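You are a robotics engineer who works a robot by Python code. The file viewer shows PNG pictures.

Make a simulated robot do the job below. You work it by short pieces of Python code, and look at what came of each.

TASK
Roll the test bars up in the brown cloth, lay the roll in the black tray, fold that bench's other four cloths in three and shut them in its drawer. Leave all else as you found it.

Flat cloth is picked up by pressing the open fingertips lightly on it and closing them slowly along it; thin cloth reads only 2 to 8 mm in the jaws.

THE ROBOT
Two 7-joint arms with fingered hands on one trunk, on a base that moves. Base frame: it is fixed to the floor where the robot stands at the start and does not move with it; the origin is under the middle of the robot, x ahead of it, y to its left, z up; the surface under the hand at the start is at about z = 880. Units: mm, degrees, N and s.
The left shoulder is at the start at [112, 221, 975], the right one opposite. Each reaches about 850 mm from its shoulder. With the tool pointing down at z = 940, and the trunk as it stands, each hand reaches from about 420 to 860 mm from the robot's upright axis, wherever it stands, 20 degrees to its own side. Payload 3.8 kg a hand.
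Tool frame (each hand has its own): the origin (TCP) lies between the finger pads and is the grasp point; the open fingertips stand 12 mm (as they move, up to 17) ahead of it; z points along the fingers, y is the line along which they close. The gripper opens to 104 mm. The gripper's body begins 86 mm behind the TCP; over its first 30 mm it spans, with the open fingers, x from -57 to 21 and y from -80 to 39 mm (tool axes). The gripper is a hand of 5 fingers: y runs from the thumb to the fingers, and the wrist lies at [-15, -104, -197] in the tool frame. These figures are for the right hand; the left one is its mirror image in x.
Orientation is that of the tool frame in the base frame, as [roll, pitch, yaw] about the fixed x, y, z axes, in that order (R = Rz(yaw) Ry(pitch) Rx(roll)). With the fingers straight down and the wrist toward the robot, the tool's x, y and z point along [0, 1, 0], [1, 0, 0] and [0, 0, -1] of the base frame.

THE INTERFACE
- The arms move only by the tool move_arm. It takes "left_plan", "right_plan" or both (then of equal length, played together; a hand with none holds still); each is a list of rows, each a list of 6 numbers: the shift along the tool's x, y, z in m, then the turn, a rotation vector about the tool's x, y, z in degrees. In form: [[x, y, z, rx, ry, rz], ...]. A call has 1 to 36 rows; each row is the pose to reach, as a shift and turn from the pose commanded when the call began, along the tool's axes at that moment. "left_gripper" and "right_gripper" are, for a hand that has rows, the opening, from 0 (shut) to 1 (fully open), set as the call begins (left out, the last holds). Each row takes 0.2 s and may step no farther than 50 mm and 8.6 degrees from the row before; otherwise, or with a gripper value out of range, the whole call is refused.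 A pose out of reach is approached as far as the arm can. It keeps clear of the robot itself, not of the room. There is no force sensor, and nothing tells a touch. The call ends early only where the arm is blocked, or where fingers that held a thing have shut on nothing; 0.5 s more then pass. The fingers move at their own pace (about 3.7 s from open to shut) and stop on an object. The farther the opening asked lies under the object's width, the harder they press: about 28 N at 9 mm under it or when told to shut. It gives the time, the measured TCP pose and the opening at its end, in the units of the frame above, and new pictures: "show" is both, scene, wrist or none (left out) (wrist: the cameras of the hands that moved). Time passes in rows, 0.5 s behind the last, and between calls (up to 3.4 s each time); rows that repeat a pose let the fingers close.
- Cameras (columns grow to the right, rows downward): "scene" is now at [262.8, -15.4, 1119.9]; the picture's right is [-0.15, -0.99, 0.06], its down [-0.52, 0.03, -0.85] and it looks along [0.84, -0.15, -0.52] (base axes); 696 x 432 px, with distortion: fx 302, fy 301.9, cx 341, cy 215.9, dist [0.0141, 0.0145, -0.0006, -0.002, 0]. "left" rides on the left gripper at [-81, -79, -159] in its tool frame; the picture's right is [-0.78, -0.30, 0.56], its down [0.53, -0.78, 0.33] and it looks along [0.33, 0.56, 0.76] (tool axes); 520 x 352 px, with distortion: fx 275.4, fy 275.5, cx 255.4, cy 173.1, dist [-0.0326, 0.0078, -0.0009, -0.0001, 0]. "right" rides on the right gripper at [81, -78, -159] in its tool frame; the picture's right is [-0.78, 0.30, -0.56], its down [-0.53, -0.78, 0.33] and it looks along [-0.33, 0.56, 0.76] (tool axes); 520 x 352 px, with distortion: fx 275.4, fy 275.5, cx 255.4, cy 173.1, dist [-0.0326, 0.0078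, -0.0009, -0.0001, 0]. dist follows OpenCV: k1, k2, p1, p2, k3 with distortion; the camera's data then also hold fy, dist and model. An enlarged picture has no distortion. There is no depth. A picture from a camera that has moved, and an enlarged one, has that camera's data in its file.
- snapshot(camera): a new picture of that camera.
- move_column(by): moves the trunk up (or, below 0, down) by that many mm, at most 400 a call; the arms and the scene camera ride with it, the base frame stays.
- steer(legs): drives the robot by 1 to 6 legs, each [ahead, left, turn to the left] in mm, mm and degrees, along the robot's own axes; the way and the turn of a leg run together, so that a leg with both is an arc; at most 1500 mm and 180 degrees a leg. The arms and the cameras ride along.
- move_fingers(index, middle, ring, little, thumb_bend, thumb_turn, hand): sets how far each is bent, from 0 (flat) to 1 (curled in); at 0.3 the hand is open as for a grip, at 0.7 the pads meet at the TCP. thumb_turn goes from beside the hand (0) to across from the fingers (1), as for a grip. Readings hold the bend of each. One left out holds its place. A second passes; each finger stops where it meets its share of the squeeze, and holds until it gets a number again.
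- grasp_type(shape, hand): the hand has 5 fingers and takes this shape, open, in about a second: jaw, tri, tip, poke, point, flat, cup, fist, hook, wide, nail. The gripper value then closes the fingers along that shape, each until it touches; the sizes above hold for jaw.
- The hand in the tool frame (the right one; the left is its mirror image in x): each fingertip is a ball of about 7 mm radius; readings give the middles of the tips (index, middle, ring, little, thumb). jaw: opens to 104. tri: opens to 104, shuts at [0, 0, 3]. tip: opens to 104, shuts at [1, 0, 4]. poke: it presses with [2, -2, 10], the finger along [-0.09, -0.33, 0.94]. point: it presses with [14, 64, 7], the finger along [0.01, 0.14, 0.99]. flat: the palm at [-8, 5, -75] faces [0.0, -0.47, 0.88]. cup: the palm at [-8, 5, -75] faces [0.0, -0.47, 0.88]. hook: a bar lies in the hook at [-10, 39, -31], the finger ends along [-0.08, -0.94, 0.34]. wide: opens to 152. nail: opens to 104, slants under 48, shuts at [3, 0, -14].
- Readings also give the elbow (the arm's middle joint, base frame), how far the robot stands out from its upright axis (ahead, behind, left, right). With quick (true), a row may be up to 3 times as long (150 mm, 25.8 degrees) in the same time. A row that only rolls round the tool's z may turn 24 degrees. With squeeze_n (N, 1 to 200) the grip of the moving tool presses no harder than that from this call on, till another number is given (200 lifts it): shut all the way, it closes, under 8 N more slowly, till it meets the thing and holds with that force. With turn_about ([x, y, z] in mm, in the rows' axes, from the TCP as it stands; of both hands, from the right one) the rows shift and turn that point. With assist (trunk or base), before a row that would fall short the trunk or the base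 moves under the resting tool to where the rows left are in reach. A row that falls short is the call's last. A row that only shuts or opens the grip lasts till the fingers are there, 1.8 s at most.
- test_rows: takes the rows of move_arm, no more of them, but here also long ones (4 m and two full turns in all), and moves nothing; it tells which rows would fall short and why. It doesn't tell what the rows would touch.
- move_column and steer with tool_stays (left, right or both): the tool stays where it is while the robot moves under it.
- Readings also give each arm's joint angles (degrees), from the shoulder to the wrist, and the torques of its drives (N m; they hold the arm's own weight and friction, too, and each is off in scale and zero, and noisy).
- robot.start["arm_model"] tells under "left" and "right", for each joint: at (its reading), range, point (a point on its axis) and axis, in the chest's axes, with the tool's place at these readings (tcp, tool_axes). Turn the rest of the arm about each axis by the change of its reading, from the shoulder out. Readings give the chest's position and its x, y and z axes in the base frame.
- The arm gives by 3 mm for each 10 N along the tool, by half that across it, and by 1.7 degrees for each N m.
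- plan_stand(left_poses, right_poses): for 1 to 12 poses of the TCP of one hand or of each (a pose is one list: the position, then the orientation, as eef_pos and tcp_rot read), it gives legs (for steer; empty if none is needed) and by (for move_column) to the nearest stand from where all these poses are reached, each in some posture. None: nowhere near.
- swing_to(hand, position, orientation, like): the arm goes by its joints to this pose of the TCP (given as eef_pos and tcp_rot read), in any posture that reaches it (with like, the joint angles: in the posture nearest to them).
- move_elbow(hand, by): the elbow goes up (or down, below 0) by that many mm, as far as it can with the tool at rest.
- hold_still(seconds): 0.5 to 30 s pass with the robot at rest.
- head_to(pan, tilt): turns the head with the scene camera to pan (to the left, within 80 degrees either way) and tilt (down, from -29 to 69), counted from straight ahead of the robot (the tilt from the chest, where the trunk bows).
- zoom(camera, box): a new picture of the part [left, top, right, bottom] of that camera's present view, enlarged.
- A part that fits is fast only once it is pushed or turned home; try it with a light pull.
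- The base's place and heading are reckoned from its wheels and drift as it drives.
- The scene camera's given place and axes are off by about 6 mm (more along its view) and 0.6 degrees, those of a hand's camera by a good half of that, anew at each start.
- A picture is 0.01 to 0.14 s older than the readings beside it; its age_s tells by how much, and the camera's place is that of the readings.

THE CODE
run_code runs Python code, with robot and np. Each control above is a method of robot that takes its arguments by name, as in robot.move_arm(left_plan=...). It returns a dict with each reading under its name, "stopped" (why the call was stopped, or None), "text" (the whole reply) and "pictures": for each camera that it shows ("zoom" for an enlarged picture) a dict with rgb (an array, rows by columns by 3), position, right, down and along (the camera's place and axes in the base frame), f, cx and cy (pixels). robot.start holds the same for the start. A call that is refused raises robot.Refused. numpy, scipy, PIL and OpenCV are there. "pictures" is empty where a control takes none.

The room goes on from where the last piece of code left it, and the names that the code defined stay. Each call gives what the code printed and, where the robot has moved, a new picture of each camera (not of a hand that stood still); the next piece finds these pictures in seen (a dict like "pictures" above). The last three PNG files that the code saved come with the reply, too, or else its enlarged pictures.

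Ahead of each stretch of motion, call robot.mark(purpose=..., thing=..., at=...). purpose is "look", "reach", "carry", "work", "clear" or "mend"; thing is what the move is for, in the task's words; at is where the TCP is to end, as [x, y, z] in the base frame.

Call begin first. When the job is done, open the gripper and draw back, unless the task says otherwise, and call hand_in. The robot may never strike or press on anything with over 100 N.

Request:
begin()

```text
The code runs in /workdir/runs/start0.
t: 0.0
left_eef_pos: [407.7, 246.6, 1117.7]
left_tcp_rot: [-179.8, -0.4, 89.7]
left_opening: 103.8
left_shape: jaw
left_bend: [0.3, 0.3, 0.3, 0.3, 0.3, 0.97]
left_fingertips: [[-5.8, 57.6, 2.6], [11.2, 59.3, 4.1], [27.7, 60.5, -0.3], [43.2, 57.7, -18.5], [0.3, -59.3, 0.7]]
left_joint angles: [163.7, 66.3, -80.7, 112.9, 105.6, -109.2, 49.2]
left_joint torques: [8.86, -7.38, 5.74, -2.5, -0.71, 0.45, -0.03]
left_elbow: [195.8, 476.9, 1091.9]
right_eef_pos: [581.0, -105.4, 1128.1]
right_tcp_rot: [179.8, -0.3, 89.9]
right_opening: 103.8
right_shape: jaw
right_bend: [0.3, 0.3, 0.3, 0.3, 0.3, 0.97]
right_fingertips: [[6.0, 58.6, 3.3], [-11.3, 59.3, 3.9], [-28.9, 59.4, 0.1], [-42.5, 56.8, -19.3], [-0.2, -59.3, 2.5]]
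right_joint angles: [151.8, 31.1, -85.1, 79.6, -88.2, 96.9, -131.0]
right_joint torques: [12.83, -1.03, 7.42, -2.64, -0.7, -0.66, -0.05]
right_elbow: [311.9, -347.1, 1149.0]
trunk travel left (down, up): [-79.0, 377.0]
robot x, y, heading: [-1.6, 0.8, 0.1]
stands out: [660.0, 320.0, 550.0, 420.0]
chest position: [75.2, 0.2, 988.8]
chest axes: [[0.9323, -0.0001, -0.3616], [0.0, 1.0, -0.0001], [0.3616, 0.0, 0.9323]]
head pan, tilt: [-9.0, 10.4]
at 0 s; pictures: scene, right, left
```

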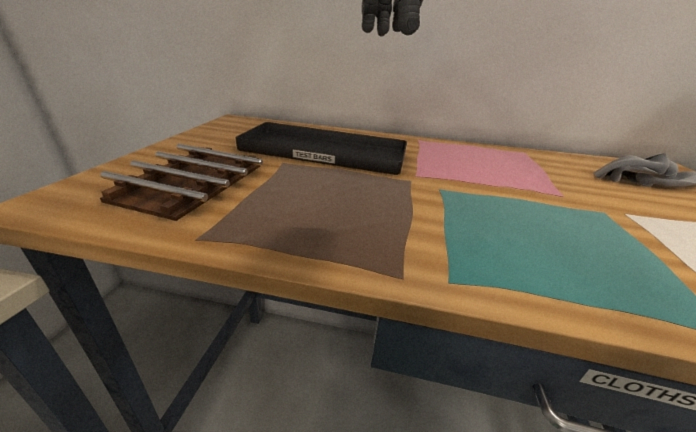

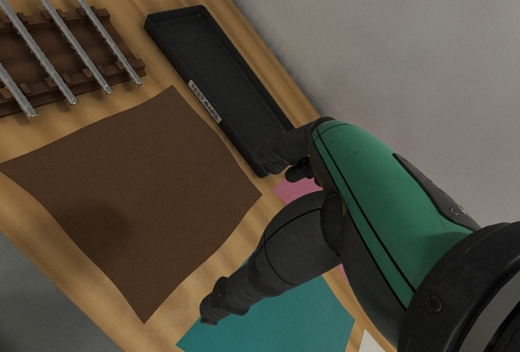

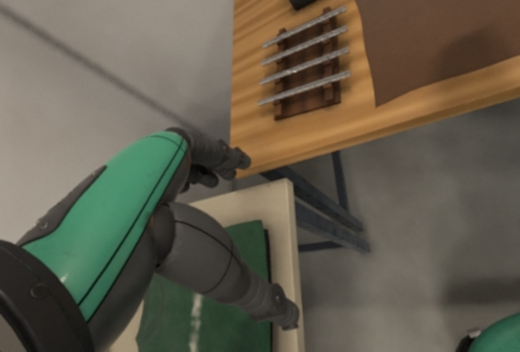

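```python
import numpy as np, cv2, json
from PIL import Image
s=robot.start
for k,v in s.items():
    if k not in('pictures','text'): print(k, v)
for c,p in s['pictures'].items():
    print(c,{k:v for k,v in p.items() if k!='rgb'})
z=robot.zoom(camera='scene',box=[80,100,430,300])
print({k:v for k,v in z['pictures']['zoom'].items() if k!='rgb'}, z['pictures']['zoom']['rgb'].shape)
z2=robot.zoom(camera='scene',box=[380,120,696,432])
```

```text
stopped None
t 0.0
left_eef_pos [407.7, 246.6, 1117.7]
left_tcp_rot [-179.8, -0.4, 89.7]
left_opening 103.8
left_shape jaw
left_bend [0.3, 0.3, 0.3, 0.3, 0.3, 0.97]
left_fingertips [[-5.8, 57.6, 2.6], [11.2, 59.3, 4.1], [27.7, 60.5, -0.3], [43.2, 57.7, -18.5], [0.3, -59.3, 0.7]]
left_joint angles [163.7, 66.3, -80.7, 112.9, 105.6, -109.2, 49.2]
left_joint torques [8.86, -7.38, 5.74, -2.5, -0.71, 0.45, -0.03]
left_elbow [195.8, 476.9, 1091.9]
right_eef_pos [581.0, -105.4, 1128.1]
right_tcp_rot [179.8, -0.3, 89.9]
right_opening 103.8
right_shape jaw
right_bend [0.3, 0.3, 0.3, 0.3, 0.3, 0.97]
right_fingertips [[6.0, 58.6, 3.3], [-11.3, 59.3, 3.9], [-28.9, 59.4, 0.1], [-42.5, 56.8, -19.3], [-0.2, -59.3, 2.5]]
right_joint angles [151.8, 31.1, -85.1, 79.6, -88.2, 96.9, -131.0]
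right_joint torques [12.83, -1.03, 7.42, -2.64, -0.7, -0.66, -0.05]
right_elbow [311.9, -347.1, 1149.0]
trunk travel left (down, up) [-79.0, 377.0]
robot x, y, heading [-1.6, 0.8, 0.1]
stands out [660.0, 320.0, 550.0, 420.0]
chest position [75.2, 0.2, 988.8]
chest axes [[0.9323, -0.0001, -0.3616], [0.0, 1.0, -0.0001], [0.3616, 0.0, 0.9323]]
head pan, tilt [-9.0, 10.4]
arm_model {'left': {'at': [163.7, 66.3, -80.65, 112.88, 105.6, -109.2, 49.24], 'range': [[-66.0, 170.0], [-23.0, 147.0], [-147.0, 147.0], [2.0, 144.0], [-164.0, 164.0], [-115.0, 115.0], [-172.0, 172.0]], 'point': [[39.6, 152.0, 0.2], [39.6, 221.0, 0.2], [49.4, 301.3, 34.0], [75.4, 476.7, 139.8], [84.4, 421.4, 233.4], [94.6, 260.5, 387.5], [141.3, 260.6, 358.4]], 'axis': [[0.0, -1.0, -0.0001], [-0.9599, 0.0, 0.2804], [-0.1127, -0.9157, -0.3859], [0.9888, -0.0652, -0.1339], [-0.046, 0.7214, -0.691], [-0.4023, -0.6465, -0.6482], [-0.8484, -0.0028, 0.5294]], 'slides': [False, False, False, False, False, False, False], 'tcp': [262.9, 246.4, 240.7], 'tool_axes': [[0.002, 1.0, 0.0086], [0.9334, -0.005, 0.3589], [0.3589, 0.0073, -0.9333]]}, 'right': {'at': [151.8, 31.07, -85.08, 79.59, -88.2, 96.95, -130.97], 'range': [[-66.0, 170.0], [-23.0, 147.0], [-147.0, 147.0], [2.0, 144.0], [-164.0, 164.0], [-115.0, 115.0], [-172.0, 172.0]], 'point': [[39.6, -152.1, 0.1], [39.6, -221.2, 0.1], [75.0, -266.4, 66.3], [162.6, -346.6, 235.2], [198.4, -287.9, 319.8], [251.4, -121.5, 458.6], [298.3, -121.3, 429.8]], 'axis': [[0.0, -1.0, -0.0001], [0.8815, 0.0, -0.4722], [0.4045, -0.5161, 0.755], [-0.8992, -0.0735, 0.4314], [0.2375, 0.7461, 0.6221], [-0.3956, 0.6592, -0.6395], [0.852, 0.0034, -0.5236]], 'slides': [False, False, False, False, False, False, False], 'tcp': [420.7, -105.6, 313.2], 'tool_axes': [[-0.0004, 1.0, 0.0058], [0.9309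, -0.0017, 0.3653], [0.3653, 0.0055, -0.9309]]}}
scene {'position': array([ 262.8,  -15.4, 1119.9]), 'right': array([-0.1457, -0.9877,  0.0566]), 'down': array([-0.5221,  0.0282, -0.8524]), 'along': array([ 0.8404, -0.1538, -0.5197]), 'f': 302.0, 'cx': 341.0, 'cy': 215.9, 'fy': 301.9, 'dist': array([ 0.0141,  0.0145, -0.0006, -0.002 ,  0.    ]), 'model': 'radial', 'age_s': 0.107}
right {'position': array([ 502.8,  -25.7, 1287.9]), 'right': array([ 0.2921, -0.7794,  0.5542]), 'down': array([-0.7765, -0.5315, -0.3383]), 'along': array([ 0.5583, -0.3317, -0.7605]), 'f': 275.4, 'cx': 255.4, 'cy': 173.1, 'fy': 275.5, 'dist': array([-0.0326,  0.0078, -0.0009, -0.0001,  0.    ]), 'model': 'radial', 'age_s': 0.095}
left {'position': array([ 329.3,  163.9, 1275.3]), 'right': array([-0.3018, -0.7708, -0.561 ]), 'down': array([-0.7748,  0.5412, -0.3268]), 'along': array([ 0.5556,  0.336 , -0.7606]), 'f': 275.4, 'cx': 255.4, 'cy': 173.1, 'fy': 275.5, 'dist': array([-0.0326,  0.0078, -0.0009, -0.0001,  0.    ]), 'model': 'radial', 'age_s': 0.095}
{'position': array([ 262.8,  -15.4, 1119.9]), 'right': array([-0.1457, -0.9877,  0.0566]), 'down': array([-0.5221,  0.0282, -0.8524]), 'along': array([ 0.8404, -0.1538, -0.5197]), 'f': 610.6, 'cx': 515.9, 'cy': 248.8, 'age_s': 0.107} (434, 696, 3)
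at 0 s; pictures: 002_zoom.png, 003_zoom.png
```

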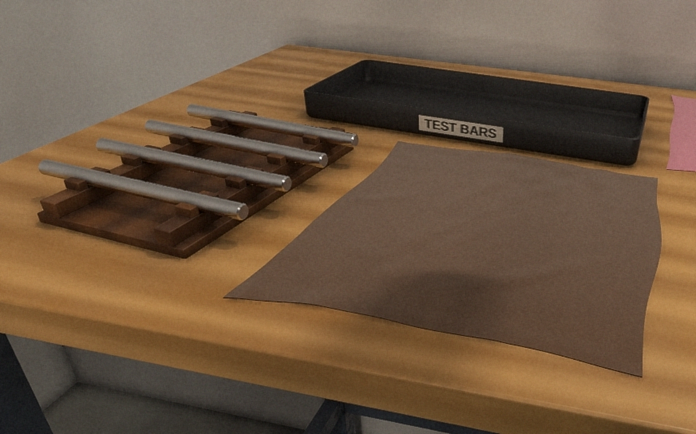

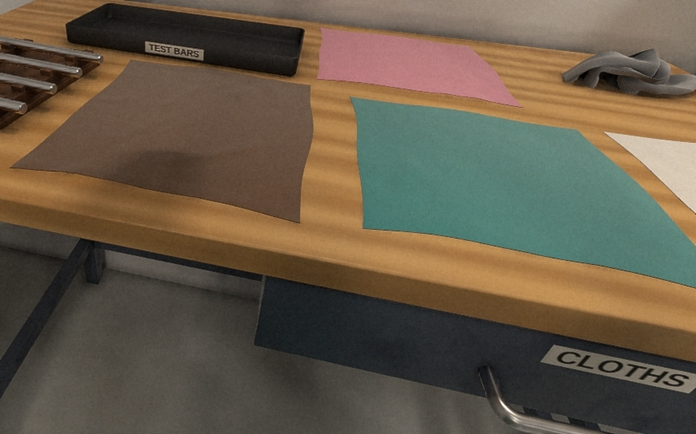

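```python
robot.mark(purpose="look",thing="the bench's cloths and drawer",at=[581,-105,1128])
r=robot.head_to(pan=-45,tilt=15)
print(r['text'])
P_right=r['pictures']['scene']
print({k:v for k,v in P_right.items() if k!='rgb'})
```

```text
t: 1.4
left_eef_pos: [407.7, 246.6, 1117.7]
left_tcp_rot: [-179.8, -0.4, 89.7]
left_opening: 103.8
left_shape: jaw
left_bend: [0.3, 0.3, 0.3, 0.3, 0.3, 0.97]
left_fingertips: [[-5.8, 57.6, 2.6], [11.2, 59.3, 4.1], [27.7, 60.5, -0.3], [43.2, 57.7, -18.5], [0.3, -59.3, 0.7]]
left_joint angles: [163.7, 66.3, -80.7, 112.9, 105.6, -109.2, 49.2]
left_joint torques: [8.98, -7.35, 5.68, -2.55, -0.75, 0.44, -0.04]
left_elbow: [195.8, 476.9, 1091.9]
right_eef_pos: [581.0, -105.4, 1128.1]
right_tcp_rot: [179.8, -0.3, 89.9]
right_opening: 103.8
right_shape: jaw
right_bend: [0.3, 0.3, 0.3, 0.3, 0.3, 0.97]
right_fingertips: [[6.0, 58.6, 3.3], [-11.3, 59.3, 3.9], [-28.9, 59.4, 0.1], [-42.5, 56.8, -19.3], [-0.2, -59.3, 2.5]]
right_joint angles: [151.8, 31.1, -85.1, 79.6, -88.2, 96.9, -131.0]
right_joint torques: [13.29, -0.8, 8.12, -2.19, -0.59, -0.59, -0.05]
right_elbow: [311.9, -347.1, 1149.0]
trunk travel left (down, up): [-79.0, 377.0]
robot x, y, heading: [-1.6, 0.8, 0.1]
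stands out: [660.0, 320.0, 550.0, 420.0]
chest position: [75.2, 0.2, 988.8]
chest axes: [[0.9324, -0.0001, -0.3616], [0.0, 1.0, -0.0001], [0.3616, 0.0, 0.9324]]
head pan, tilt: [-45.0, 15.0]
{'position': array([ 234.2,  -70. , 1122.4]), 'right': array([-0.6593, -0.7071,  0.2557]), 'down': array([-0.5199,  0.1831, -0.8344]), 'along': array([ 0.5432, -0.683 , -0.4883]), 'f': 302.0, 'cx': 341.0, 'cy': 215.9, 'fy': 301.9, 'dist': array([ 0.0141,  0.0145, -0.0006, -0.002 ,  0.    ]), 'model': 'radial', 'age_s': 0.123}
at 1 s; pictures: scene
```

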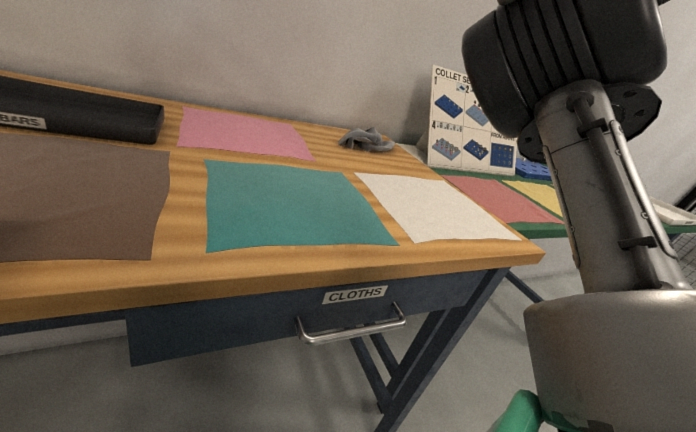

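```python
z1=robot.zoom(camera='scene',box=[320,105,420,170])
z2=robot.zoom(camera='scene',box=[100,230,520,432])
z3=robot.zoom(camera='scene',box=[330,50,620,270])
```

```text
at 1 s; pictures: 006_zoom.png, 007_zoom.png, 008_zoom.png
```

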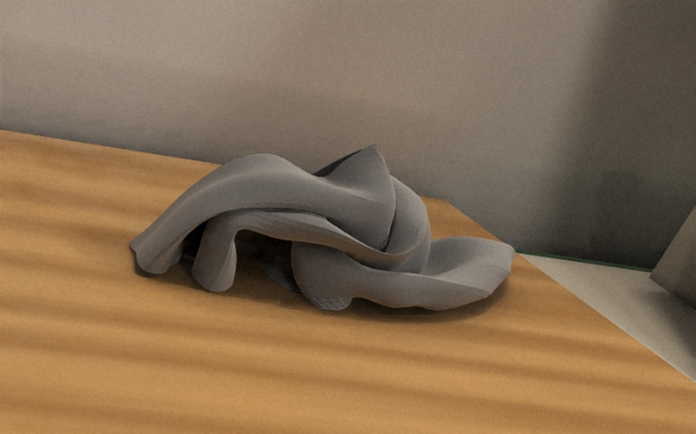

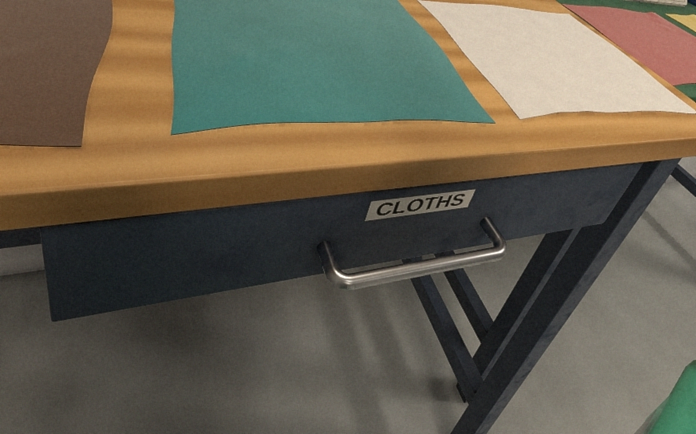

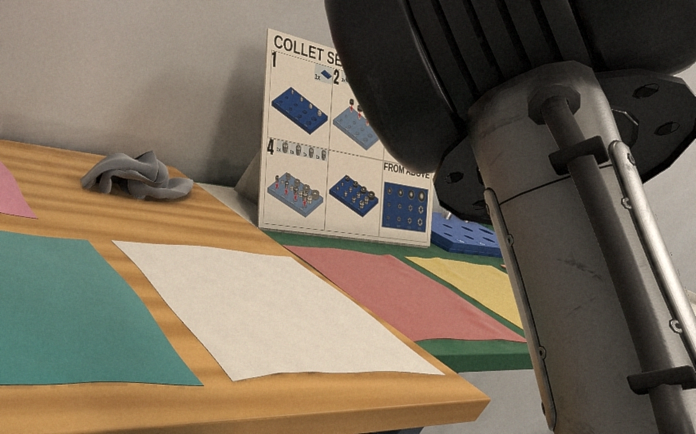

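```python
from scipy.spatial.transform import Rotation as Rot
def Kd(p):
    K=np.array([[p['f'],0,p['cx']],[0,p.get('fy',p['f']),p['cy']],[0,0,1.]])
    d=np.array(p.get('dist',np.zeros(5)),float)
    return K,d
def Rcam(p):
    R=np.array([p['right'],p['down'],p['along']],float)
    u,_,vt=np.linalg.svd(R); return u@vt
def ray(p,uv):
    K,d=Kd(p)
    n=cv2.undistortPoints(np.array(uv,float).reshape(-1,1,2),K,d).reshape(-1,2)
    v=np.c_[n,np.ones(len(n))]@Rcam(p)
    return v/np.linalg.norm(v,axis=1,keepdims=True)
def onz(p,uv,z=880):
    v=ray(p,uv); o=np.array(p['position'],float)
    t=(z-o[2])/v[:,2]
    return (o+v*t[:,None]).squeeze()
def proj(p,X):
    X=np.array(X,float).reshape(-1,3)
    c=(X-np.array(p['position']))@Rcam(p).T
    K,d=Kd(p)
    x=c[:,0]/c[:,2]; y=c[:,1]/c[:,2]; r2=x*x+y*y
    k1,k2,p1,p2,k3=d
    f=1+k1*r2+k2*r2**2+k3*r2**3
    xd=x*f+2*p1*x*y+p2*(r2+2*x*x); yd=y*f+p1*(r2+2*y*y)+2*p2*x*y
    uv=np.c_[K[0,0]*xd+K[0,2],K[1,1]*yd+K[1,2]]
    uv[(c[:,2]<=1)|(r2>3.2)]=-1e4
    return uv
def tri(obs):
    A=np.zeros((3,3));b=np.zeros(3);L=[]
    for p,uv in obs:
        v=ray(p,uv)[0];o=np.array(p['position'],float);M=np.eye(3)-np.outer(v,v)
        A+=M;b+=M@o;L.append((M,o))
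    X=np.linalg.solve(A,b)
    return X,[round(float(np.linalg.norm(M@(X-o))),1) for M,o in L]
def ortho(p,xr,yr,z=880,s=1.0,grid=50,name=None,gain=1.0):
    # image: up = +x, left = +y
    xs=np.arange(xr[1],xr[0],-1/s); ys=np.arange(yr[1],yr[0],-1/s)
    Y,X=np.meshgrid(ys,xs)
    uv=proj(p,np.c_[X.ravel(),Y.ravel(),np.full(X.size,z)]).astype(np.float32)
    im=cv2.remap(p['rgb'],uv[:,0].reshape(X.shape),uv[:,1].reshape(X.shape),cv2.INTER_CUBIC)
    im=np.clip(im.astype(float)*gain,0,255).astype(np.uint8)
    if grid:
        im=np.ascontiguousarray(im); ov=im.copy()
        for x in range(int(np.ceil(xr[0]/grid))*grid,int(xr[1])+1,grid):
            r=int(round((xr[1]-x)*s)); cv2.line(ov,(0,r),(im.shape[1],r),(255,255,255),1)
        for y in range(int(np.ceil(yr[0]/grid))*grid,int(yr[1])+1,grid):
            c=int(round((yr[1]-y)*s)); cv2.line(ov,(c,0),(c,im.shape[0]),(255,255,255),1)
        im=cv2.addWeighted(im,0.75,ov,0.25,0)
        for x in range(int(np.ceil(xr[0]/grid))*grid,int(xr[1])+1,grid):
            r=int(round((xr[1]-x)*s)); cv2.putText(im,str(x),(2,r-2),0,0.38,(255,255,0),1)
        for y in range(int(np.ceil(yr[0]/grid))*grid,int(yr[1])+1,grid):
            c=int(round((yr[1]-y)*s)); cv2.putText(im,str(y),(c+1,10),0,0.38,(0,255,255),1)
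    if name: Image.fromarray(im).save(name)
    return im
P0=robot.start['pictures']
ortho(P0['scene'],(350,1150),(-800,550),name='o1.png',s=0.9,grid=100)
ortho(P_right,(350,1150),(-1050,300),name='o2.png',s=0.9,grid=100)
ortho(P0['right'],(350,1150),(-800,550),name='o3.png',s=0.9,grid=100)
print(tri([(P0['scene'],(196,240)),(P0['left'],(376,107))]))
print(tri([(P0['scene'],(403,278)),(P0['right'],(144,324)),(P_right,(150,260))]))
print(tri([(P0['scene'],(283,164)),(P0['right'],(173,85))]))
print(tri([(P0['scene'],(411,182)),(P0['right'],(262,195))]))
```

```text
(array([585.19984302, 105.75904951, 889.15761008]), [2.9, 2.9])
(array([ 504.56645559, -134.28619818,  885.30854184]), [1.6, 3.3, 1.8])
(array([861.12013217,   7.32654558, 880.15729181]), [3.6, 3.6])
(array([ 768.34032336, -237.00030434,  879.16646947]), [3.8, 3.8])
at 1 s; pictures: o1.png, o2.png, o3.png
```

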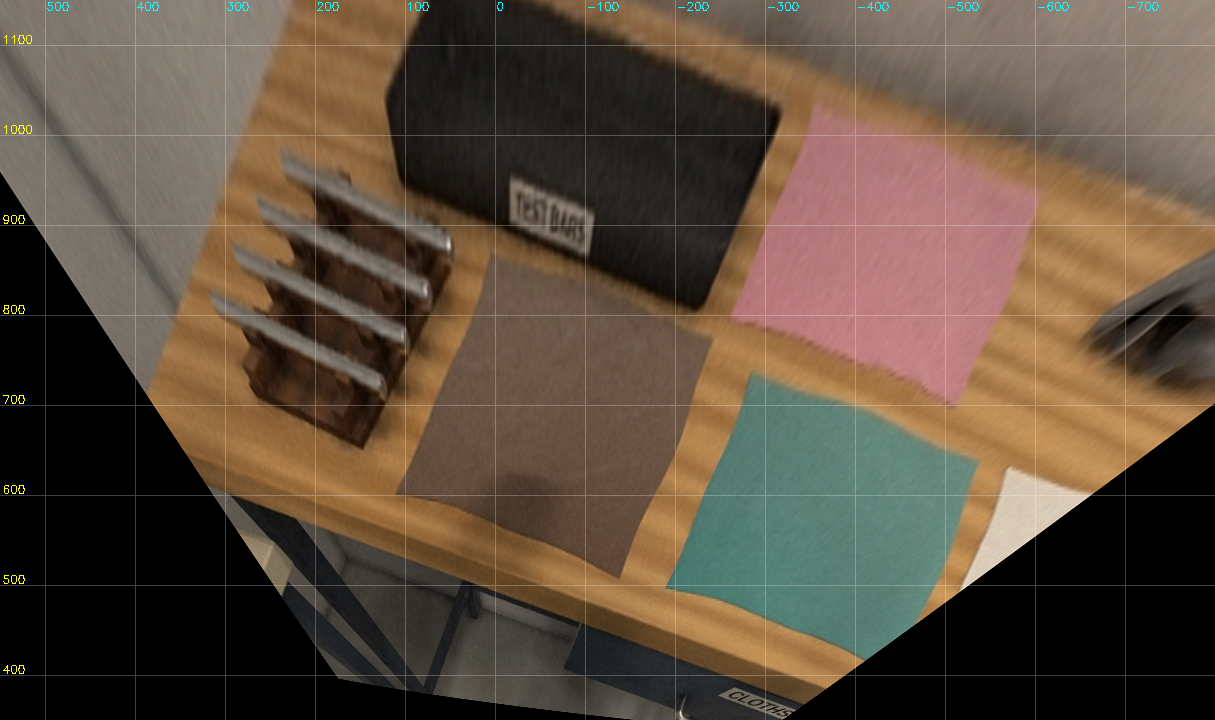

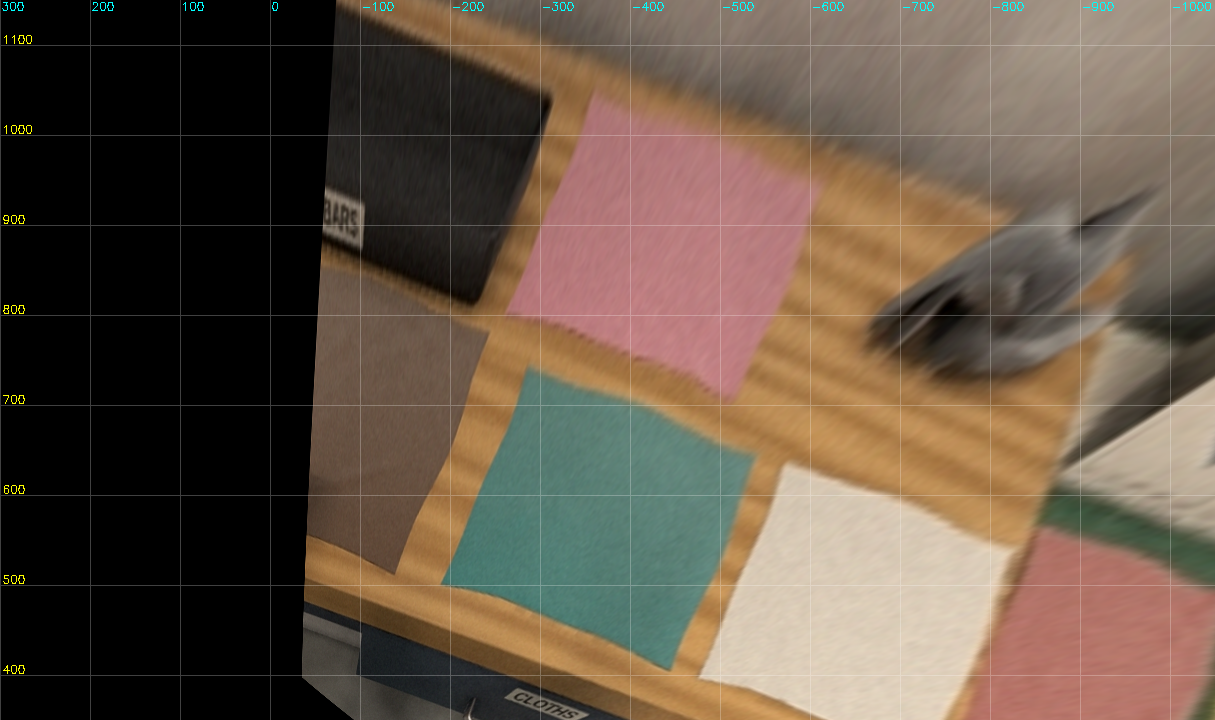

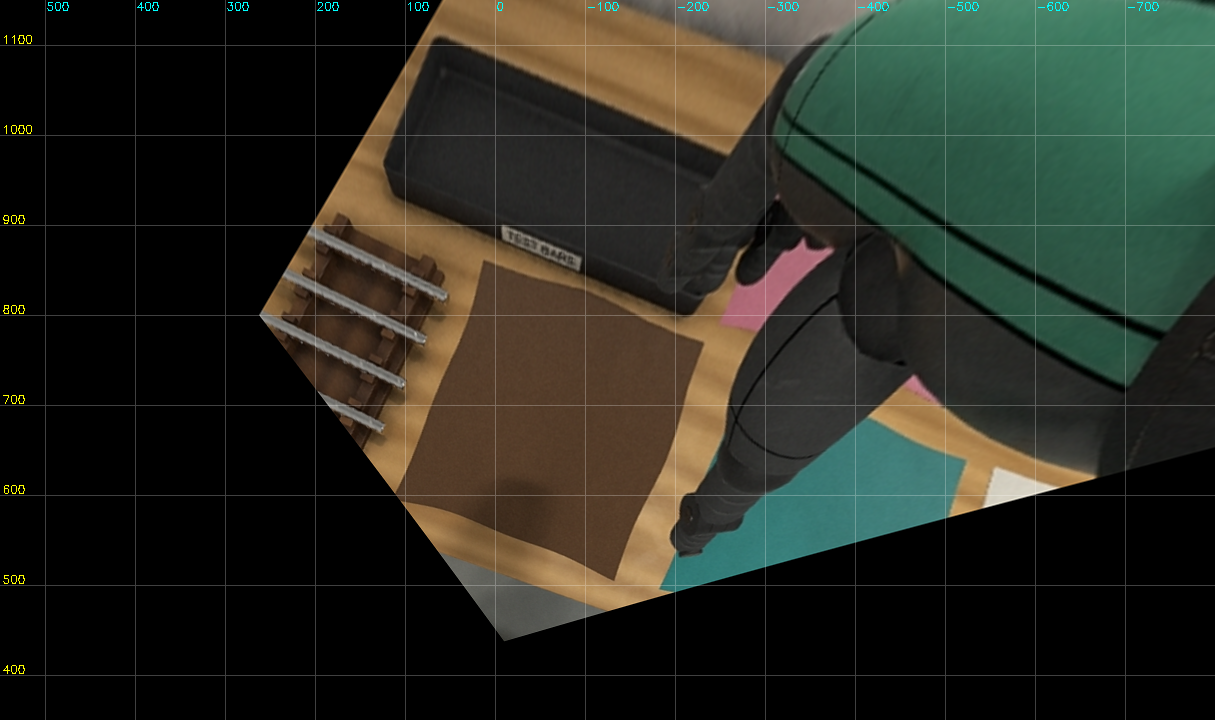

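```python
import time
robot.mark(purpose="look",thing="the side table and floor next to the bench",at=[581,-105,1128])
r=robot.head_to(pan=25,tilt=35)
P_left=r['pictures']['scene']
print({k:v for k,v in P_left.items() if k!='rgb'})
ortho(P_left,(150,1000),(-400,700),name='o1.png',s=0.9,grid=100)
```

```text
{'position': array([ 235.1,   39.2, 1085.7]), 'right': array([ 0.3938, -0.9064, -0.1527]), 'down': array([-0.7814, -0.2426, -0.5749]), 'along': array([ 0.4841,  0.3457, -0.8039]), 'f': 302.0, 'cx': 341.0, 'cy': 215.9, 'fy': 301.9, 'dist': array([ 0.0141,  0.0145, -0.0006, -0.002 ,  0.    ]), 'model': 'radial', 'age_s': 0.127}
at 3 s; pictures: scene, o1.png
```

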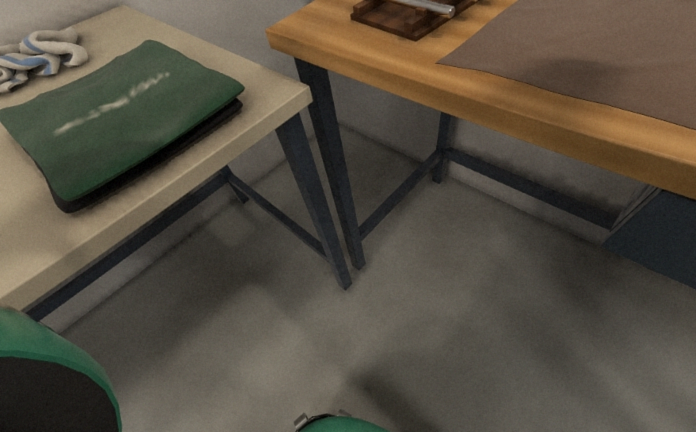

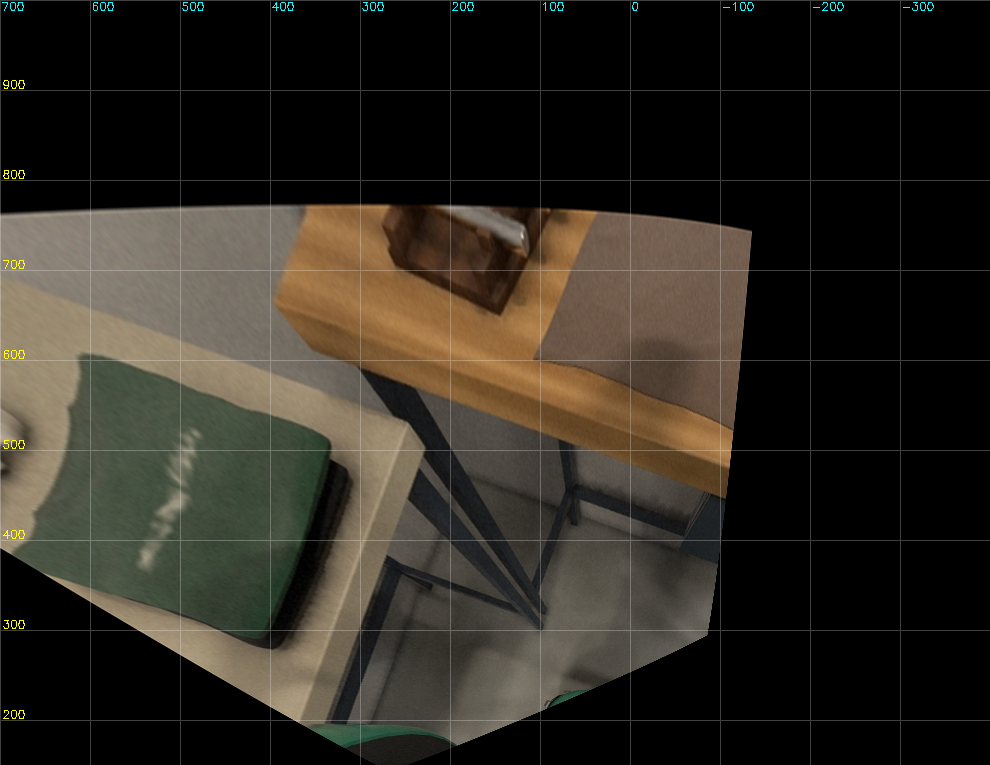

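```python
print('side table corner',tri([(P_left,(309,86)),(P0['left'],(292,180))]))
print('bench corner',tri([(P_left,(266,31)),(P0['left'],(231,171))]))
A=onz(P_left,(266,31)); B=onz(P_right,(545,252)); print(A,B, np.degrees(np.arctan2(*(A-B)[[1,0]]))-90, np.linalg.norm(A-B))
TH=np.radians(-20.0)
def setTH(t):
    global TH,U,V,RB
    TH=np.radians(t);U=np.array([np.cos(TH),np.sin(TH),0]);V=np.array([-np.sin(TH),np.cos(TH),0]);RB=np.c_[U,V,[0,0,1]]
setTH(-20)
def W(b): return np.array(b,float)@RB.T   # bench->world
def Bn(w): return np.array(w,float)@RB    # world->bench
def bortho(p,ur,vr,z=880,s=1.0,grid=50,name=None,gain=1.0):
    q=dict(p)
    for k in('position','right','down','along'): q[k]=Bn(p[k])
    return ortho(q,ur,vr,z,s,grid,name,gain)
bortho(P0['scene'],(400,1200),(-600,700),name='o1.png',s=0.9,grid=100)
bortho(P_right,(400,1200),(-1000,300),name='o2.png',s=0.9,grid=100)
print(Bn(A),Bn(B))
am=robot.start['arm_model']
```

```text
side table corner (array([588.45043696, 290.11494302, 837.95528773]), [2.7, 2.7])
bench corner (array([654.92012572, 386.51470889, 882.28848387]), [0.9, 0.9])
[658.74456725 390.84776553 880.        ] [ 256.5698005  -732.28279421  880.        ] -19.701619047946906 1192.9655473849214
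[485.33960005 592.58067243 880.        ] [ 491.55221448 -600.36869811  880.        ]
at 3 s; pictures: o1.png, o2.png
```

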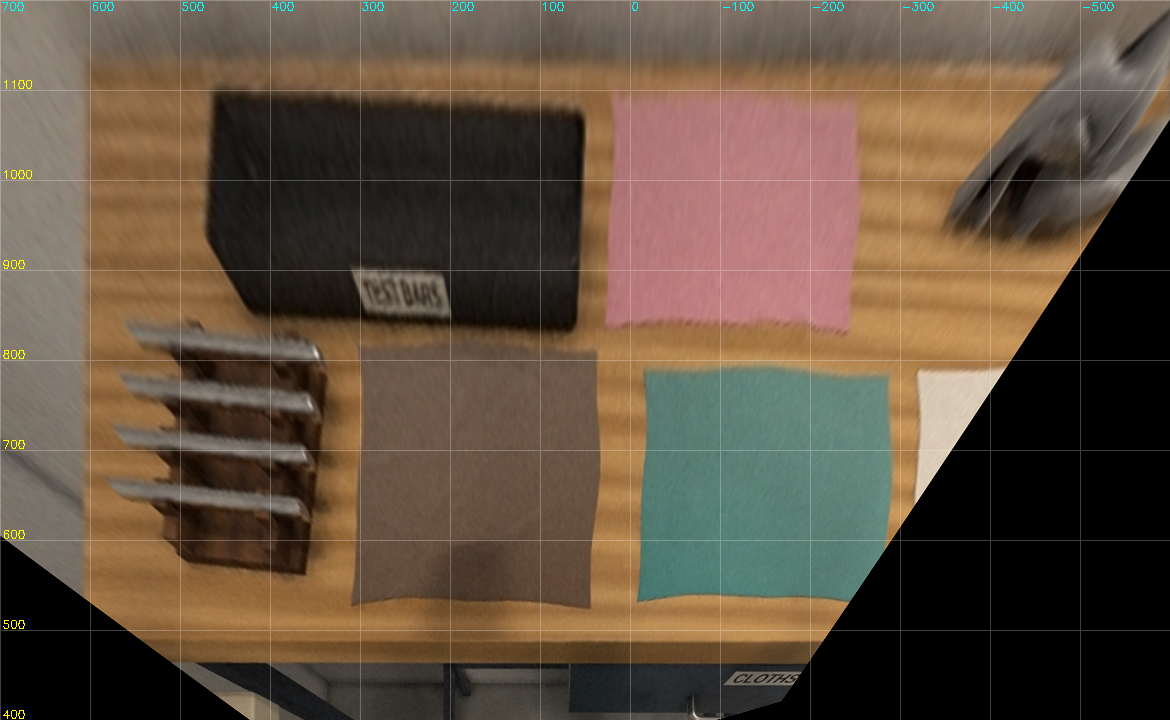

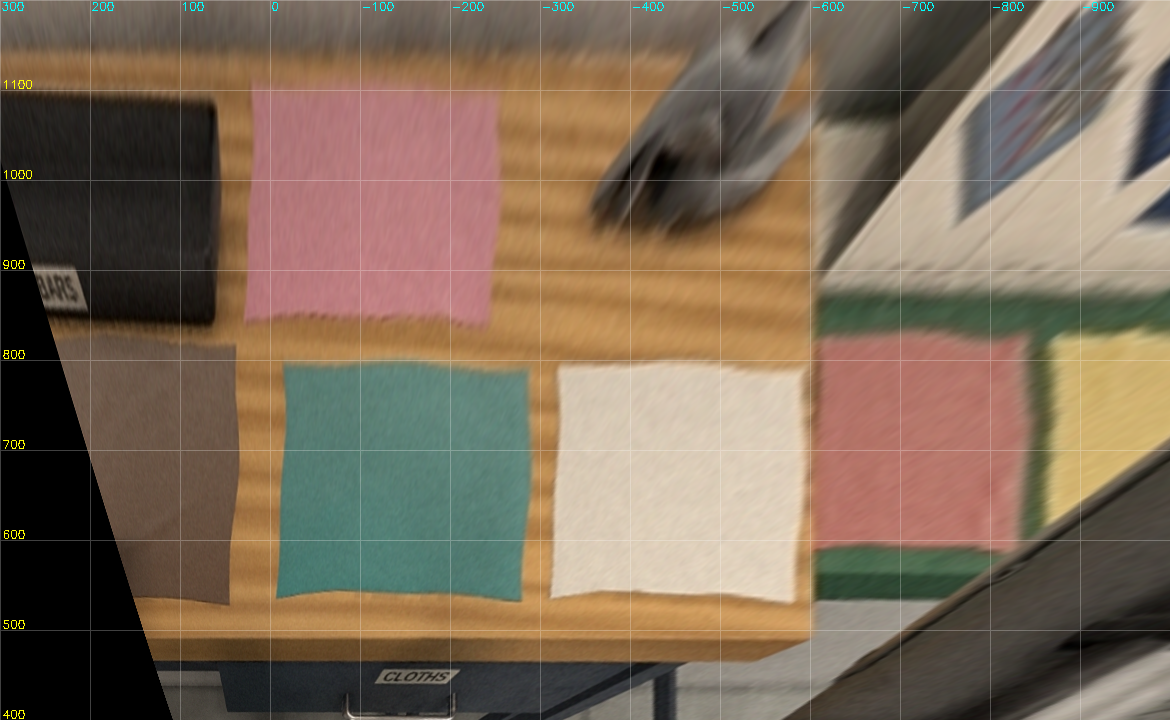

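```python
from scipy.optimize import least_squares
def rotm(a,deg): return Rot.from_rotvec(np.array(a)/np.linalg.norm(a)*np.radians(deg)).as_matrix()
def fk(hand,q):
    m=am[hand]; R=np.eye(3); t=np.zeros(3); pts=[]
    for i in range(7):
        p=np.array(m['point'][i]); Ri=rotm(m['axis'][i],q[i]-m['at'][i])
        pts.append(R@p+t)
        t=R@(p-Ri@p)+t; R=R@Ri
    return R@np.array(m['tcp'])+t, R@np.array(m['tool_axes']).T, np.array(pts)
def chest(r): return np.array(r['chest position']),np.array(r['chest axes']).T
cp,cR=chest(robot.start)
for h in('left','right'):
    p,R,pts=fk(h,robot.start[h+'_joint angles']); print(cp+cR@p, Rot.from_matrix(cR@R).as_euler('xyz',degrees=True)); print((cp+pts@cR.T).round())
zl=robot.zoom(camera='left',box=[245,0,385,125]); 
zr=robot.zoom(camera='right',box=[0,0,170,130])
ZL=zl['pictures']['zoom'];ZR=zr['pictures']['zoom']
def Rtool(yaw=0,tilt=0,roll=0):
    # bench-frame tool rotation: yaw>0 turns closing axis to the left; tilt>0 points fingers forward (along tool y); roll about horizontal tool-y
    R0=np.array([[0,1,0],[1,0,0],[0,0,-1.]]).T
    return rotm([0,0,1],yaw)@rotm([1,0,0],roll)@rotm([0,1,0],-tilt)@R0 if True else None
def pose6(b,R): return list(map(float,W(b)))+list(map(float,Rot.from_matrix(RB@R).as_euler('xyz',degrees=True)))
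print(robot.plan_stand(left_poses=[pose6([620,415,905],Rtool()),pose6([770,415,905],Rtool()),pose6([560,230,890],Rtool()),pose6([910,290,920],Rtool())],right_poses=[pose6([540,110,890],Rtool()),pose6([910,190,920],Rtool())])['text'])
```

```text
[ 407.39861128  246.60649975 1117.81334818] [-179.78810974   -0.46723038   89.68490077]
[[ 112.  152.  975.]
 [ 112.  221.  975.]
 [ 134.  301. 1003.]
 [ 196.  477. 1092.]
 [ 238.  422. 1176.]
 [ 304.  261. 1316.]
 [ 337.  261. 1272.]]
[ 580.83818652 -105.57921903 1128.64935682] [179.75014951  -0.324495    89.91987553]
[[ 112. -152.  975.]
 [ 112. -221.  975.]
 [ 169. -266. 1024.]
 [ 312. -347. 1149.]
 [ 376. -288. 1215.]
 [ 476. -122. 1325.]
 [ 509. -121. 1282.]]
legs: None
by: None
at 3 s; pictures: scene, 011_zoom.png, 012_zoom.png
```

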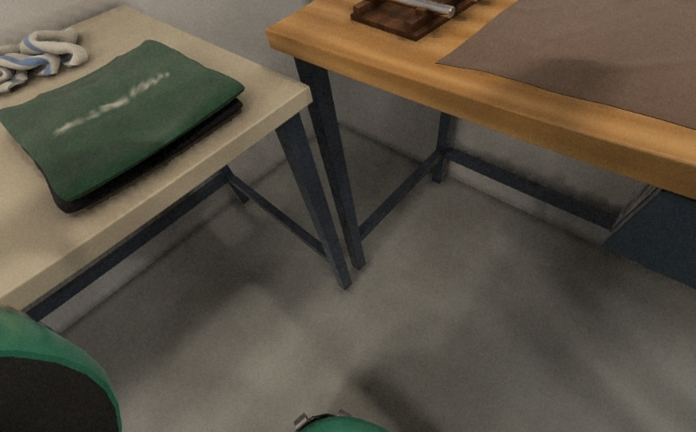

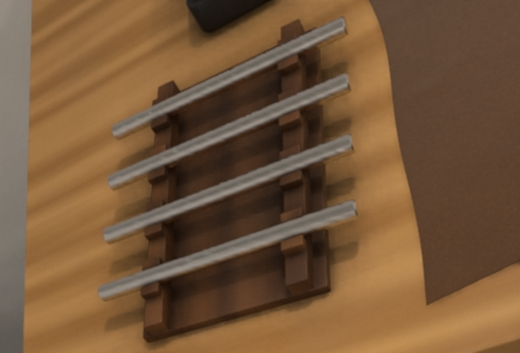

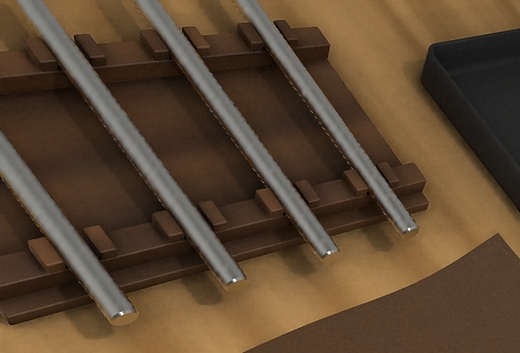

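```python
ZS=z['pictures']['zoom']
rl=[(355,209),(352,144),(347,82),(344,26)]; rr=[(124,318),(234,284),(329,256),(410,232)]; rs=[(242,212),(286,184),(323,160),(354,140)]
ll=[(101,293),(106,236),(110,183),(114,133)]; ls=[(42,166),(99,144),(148,126),(190,109)]
for i in range(4):
    a,e=tri([(ZL,rl[i]),(ZR,rr[i]),(ZS,rs[i])]); a2,e2=tri([(ZL,rl[i]),(ZR,rr[i])]); b,f=tri([(ZL,ll[i]),(ZS,ls[i])])
    print(i,Bn(a).round(1),e,Bn(a2).round(1),e2,Bn(b).round(1),f)
for L,Rr in [([[620,415,905],[770,415,905],[560,230,890]],[[540,110,890]]),([[910,290,920]],[[910,190,920]]),([[620,415,905],[770,415,905],[560,230,890]],[[540,110,890],[810,110,890]])]:
    print(robot.plan_stand(left_poses=[pose6(p,Rtool()) for p in L],right_poses=[pose6(p,Rtool()) for p in Rr])['text'])
```

```text
0 [580.2 326.5 910.1] [5.3, 4.3, 3.1] [581.  328.6 905.8] [4.4, 4.4] [592.1 494.7 915.6] [2.6, 2.6]
1 [628.3 320.9 910.6] [5.9, 5.3, 3.4] [629.2 323.1 906.7] [5.2, 5.2] [640.1 489.  915.4] [2.7, 2.7]
2 [677.7 315.9 910.8] [5.6, 5.2, 3.5] [678.9 318.  907.2] [5.0, 5.0] [689.9 485.  913.7] [3.0, 3.0]
3 [726.9 310.7 910.5] [6.3, 5.6, 3.4] [729.2 313.  906.1] [5.6, 5.6] [738.1 479.3 914. ] [3.6, 3.6]
legs: [[150.0, 0.0, 0.0], [0.0, 0.0, -15.0]]
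by: 0.0
legs: [[300.0, 75.0, 0.0], [0.0, 0.0, -15.0]]
by: 0.0
legs: [[150.0, 0.0, 0.0], [0.0, 0.0, -15.0]]
by: 0.0
at 3 s; pictures: scene
```

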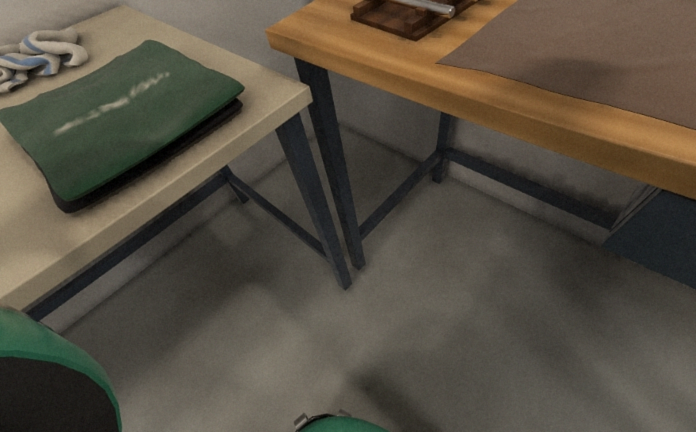

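```python
robot.mark(purpose="reach",thing="test bars",at=list(map(float,W([586,410,1100]))))
r=robot.move_column(by=220,tool_stays='both')
print(r['text'])
```

```text
t: 7.0
left_eef_pos: [407.4, 246.8, 1116.8]
left_tcp_rot: [-179.7, -0.2, 89.7]
left_opening: 103.8
left_shape: jaw
left_bend: [0.3, 0.3, 0.3, 0.3, 0.3, 0.97]
left_fingertips: [[-5.8, 57.6, 2.6], [11.2, 59.3, 4.1], [27.7, 60.5, -0.3], [43.2, 57.7, -18.5], [0.3, -59.3, 0.7]]
left_joint angles: [129.1, 81.9, -106.9, 135.4, 76.4, -77.2, 54.8]
left_joint torques: [10.79, -5.6, 9.22, -1.08, -0.67, 0.28, -0.1]
left_elbow: [90.8, 506.0, 1255.1]
right_eef_pos: [580.8, -105.5, 1126.7]
right_tcp_rot: [179.8, -0.3, 89.8]
right_opening: 103.8
right_shape: jaw
right_bend: [0.3, 0.3, 0.3, 0.3, 0.3, 0.97]
right_fingertips: [[6.0, 58.6, 3.3], [-11.3, 59.3, 3.9], [-28.9, 59.4, 0.1], [-42.5, 56.8, -19.3], [-0.2, -59.3, 2.5]]
right_joint angles: [117.4, 36.7, -103.5, 93.7, -103.1, 69.3, -119.0]
right_joint torques: [16.0, -1.01, 9.78, -1.78, -0.62, -0.47, -0.07]
right_elbow: [262.9, -372.8, 1315.9]
trunk travel left (down, up): [-299.0, 157.0]
robot x, y, heading: [-1.6, 0.8, 0.1]
stands out: [660.0, 320.0, 580.0, 440.0]
chest position: [-9.4, 0.1, 1224.8]
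chest axes: [[0.9976, 0.0, -0.0693], [0.0, 1.0, -0.0001], [0.0693, 0.0001, 0.9976]]
head pan, tilt: [25.0, 35.1]
at 7 s; pictures: scene
```

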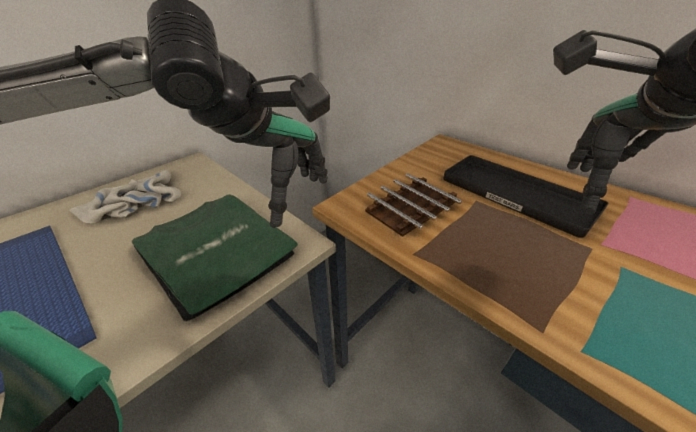

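```python
P_up=r['pictures'].get('scene') if r['pictures'] else seen['scene']
def leg_to(r,bu,bv,head=-20.0):
    x,y,h=r['robot x, y, heading']; d=W([bu,bv,0])[:2]-np.array([x,y]); dh=head-h
    a=np.radians(h+dh/2); k=np.sinc(np.radians(dh/2)/np.pi)
    return [float((d[0]*np.cos(a)+d[1]*np.sin(a))/k),float((-d[0]*np.sin(a)+d[1]*np.cos(a))/k),float(dh)]
leg=leg_to(r,130,135); print(leg)
r=robot.steer(legs=[leg]); print(r['stopped'],r['robot x, y, heading'])
r=robot.head_to(pan=8,tilt=36)
S=r['pictures']['scene']
def st(r,hands=('left','right')):
    print('t',r['t'],'stop',r['stopped'],'base',Bn(list(r['robot x, y, heading'][:2])+[0])[:2].round(1),r['robot x, y, heading'][2],'chest z',r['chest position'][2])
    for h in hands:
        R=RB.T@Rot.from_euler('xyz',r[h+'_tcp_rot'],degrees=True).as_matrix()
        print(h,Bn(r[h+'_eef_pos']).round(1),'y',R[:,1].round(2),'z',R[:,2].round(2),'open',r[h+'_opening'],'q',r[h+'_joint angles'],'elb',Bn(r[h+'_elbow']).round())
st(r)
bortho(S,(400,1150),(-300,650),name='o1.png',s=1.1,grid=50)
```

```text
[154.06675688310204, 110.2957671126618, -20.1]
None [171.7, 84.3, -19.4]
t 10.2 stop None base [132.3 137.9] -19.4 chest z 1224.9
left [ 538.5  386.9 1117.8] y [ 1.    0.01 -0.  ] z [-0.  0. -1.] open 103.8 q [129.2, 81.8, -106.9, 135.4, 76.5, -77.3, 54.8] elb [ 220.  643. 1256.]
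right [ 715.6   37.  1128. ] y [1.   0.01 0.  ] z [ 0.    0.01 -1.  ] open 103.8 q [117.5, 36.7, -103.5, 93.7, -103.1, 69.3, -119.1] elb [ 401. -233. 1316.]
at 10 s; pictures: scene, right, left, o1.png
```

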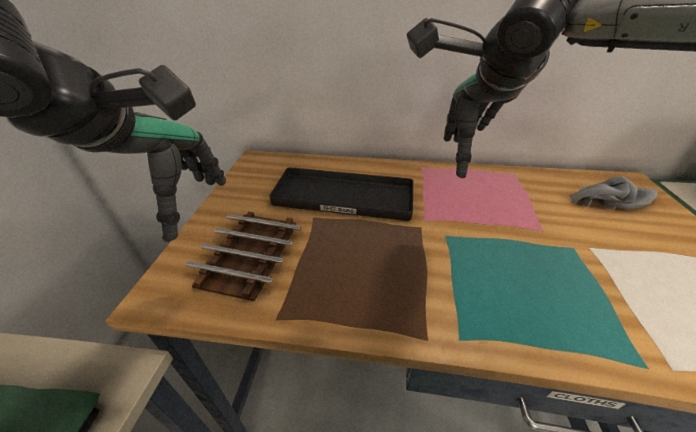

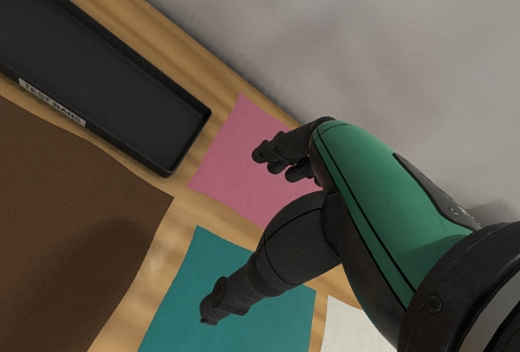

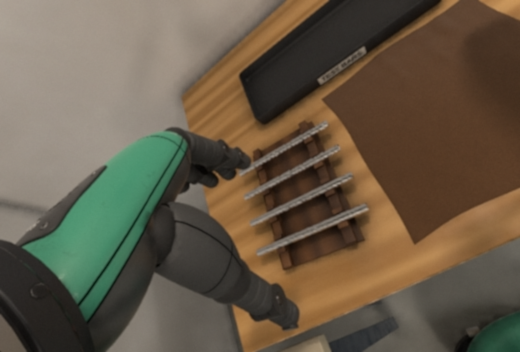

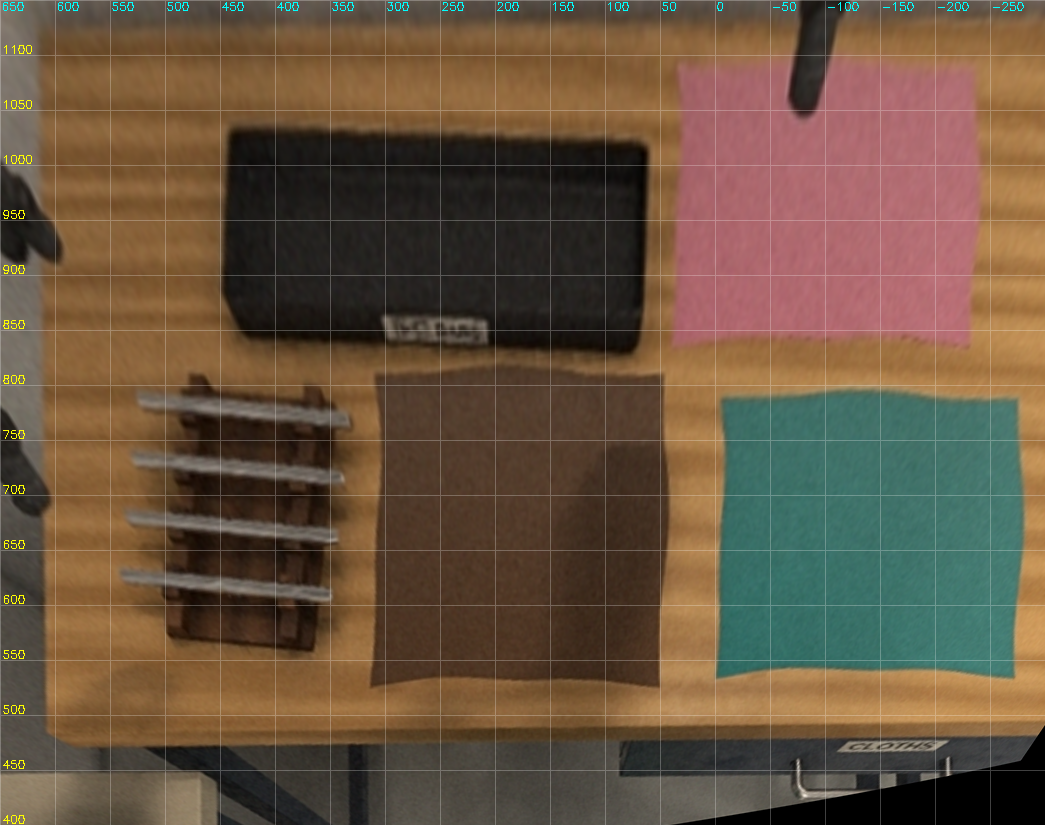

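```python
P1=dict(seen); R1=r
def zm(cam,box): return robot.zoom(camera=cam,box=box)['pictures']['zoom']
Z1s=zm('scene',[175,200,345,305]); Z1l=zm('left',[200,90,440,270]); Z1s2=zm('scene',[260,195,480,345])
```

```text
at 10 s; pictures: 024_zoom.png, 025_zoom.png, 026_zoom.png
```

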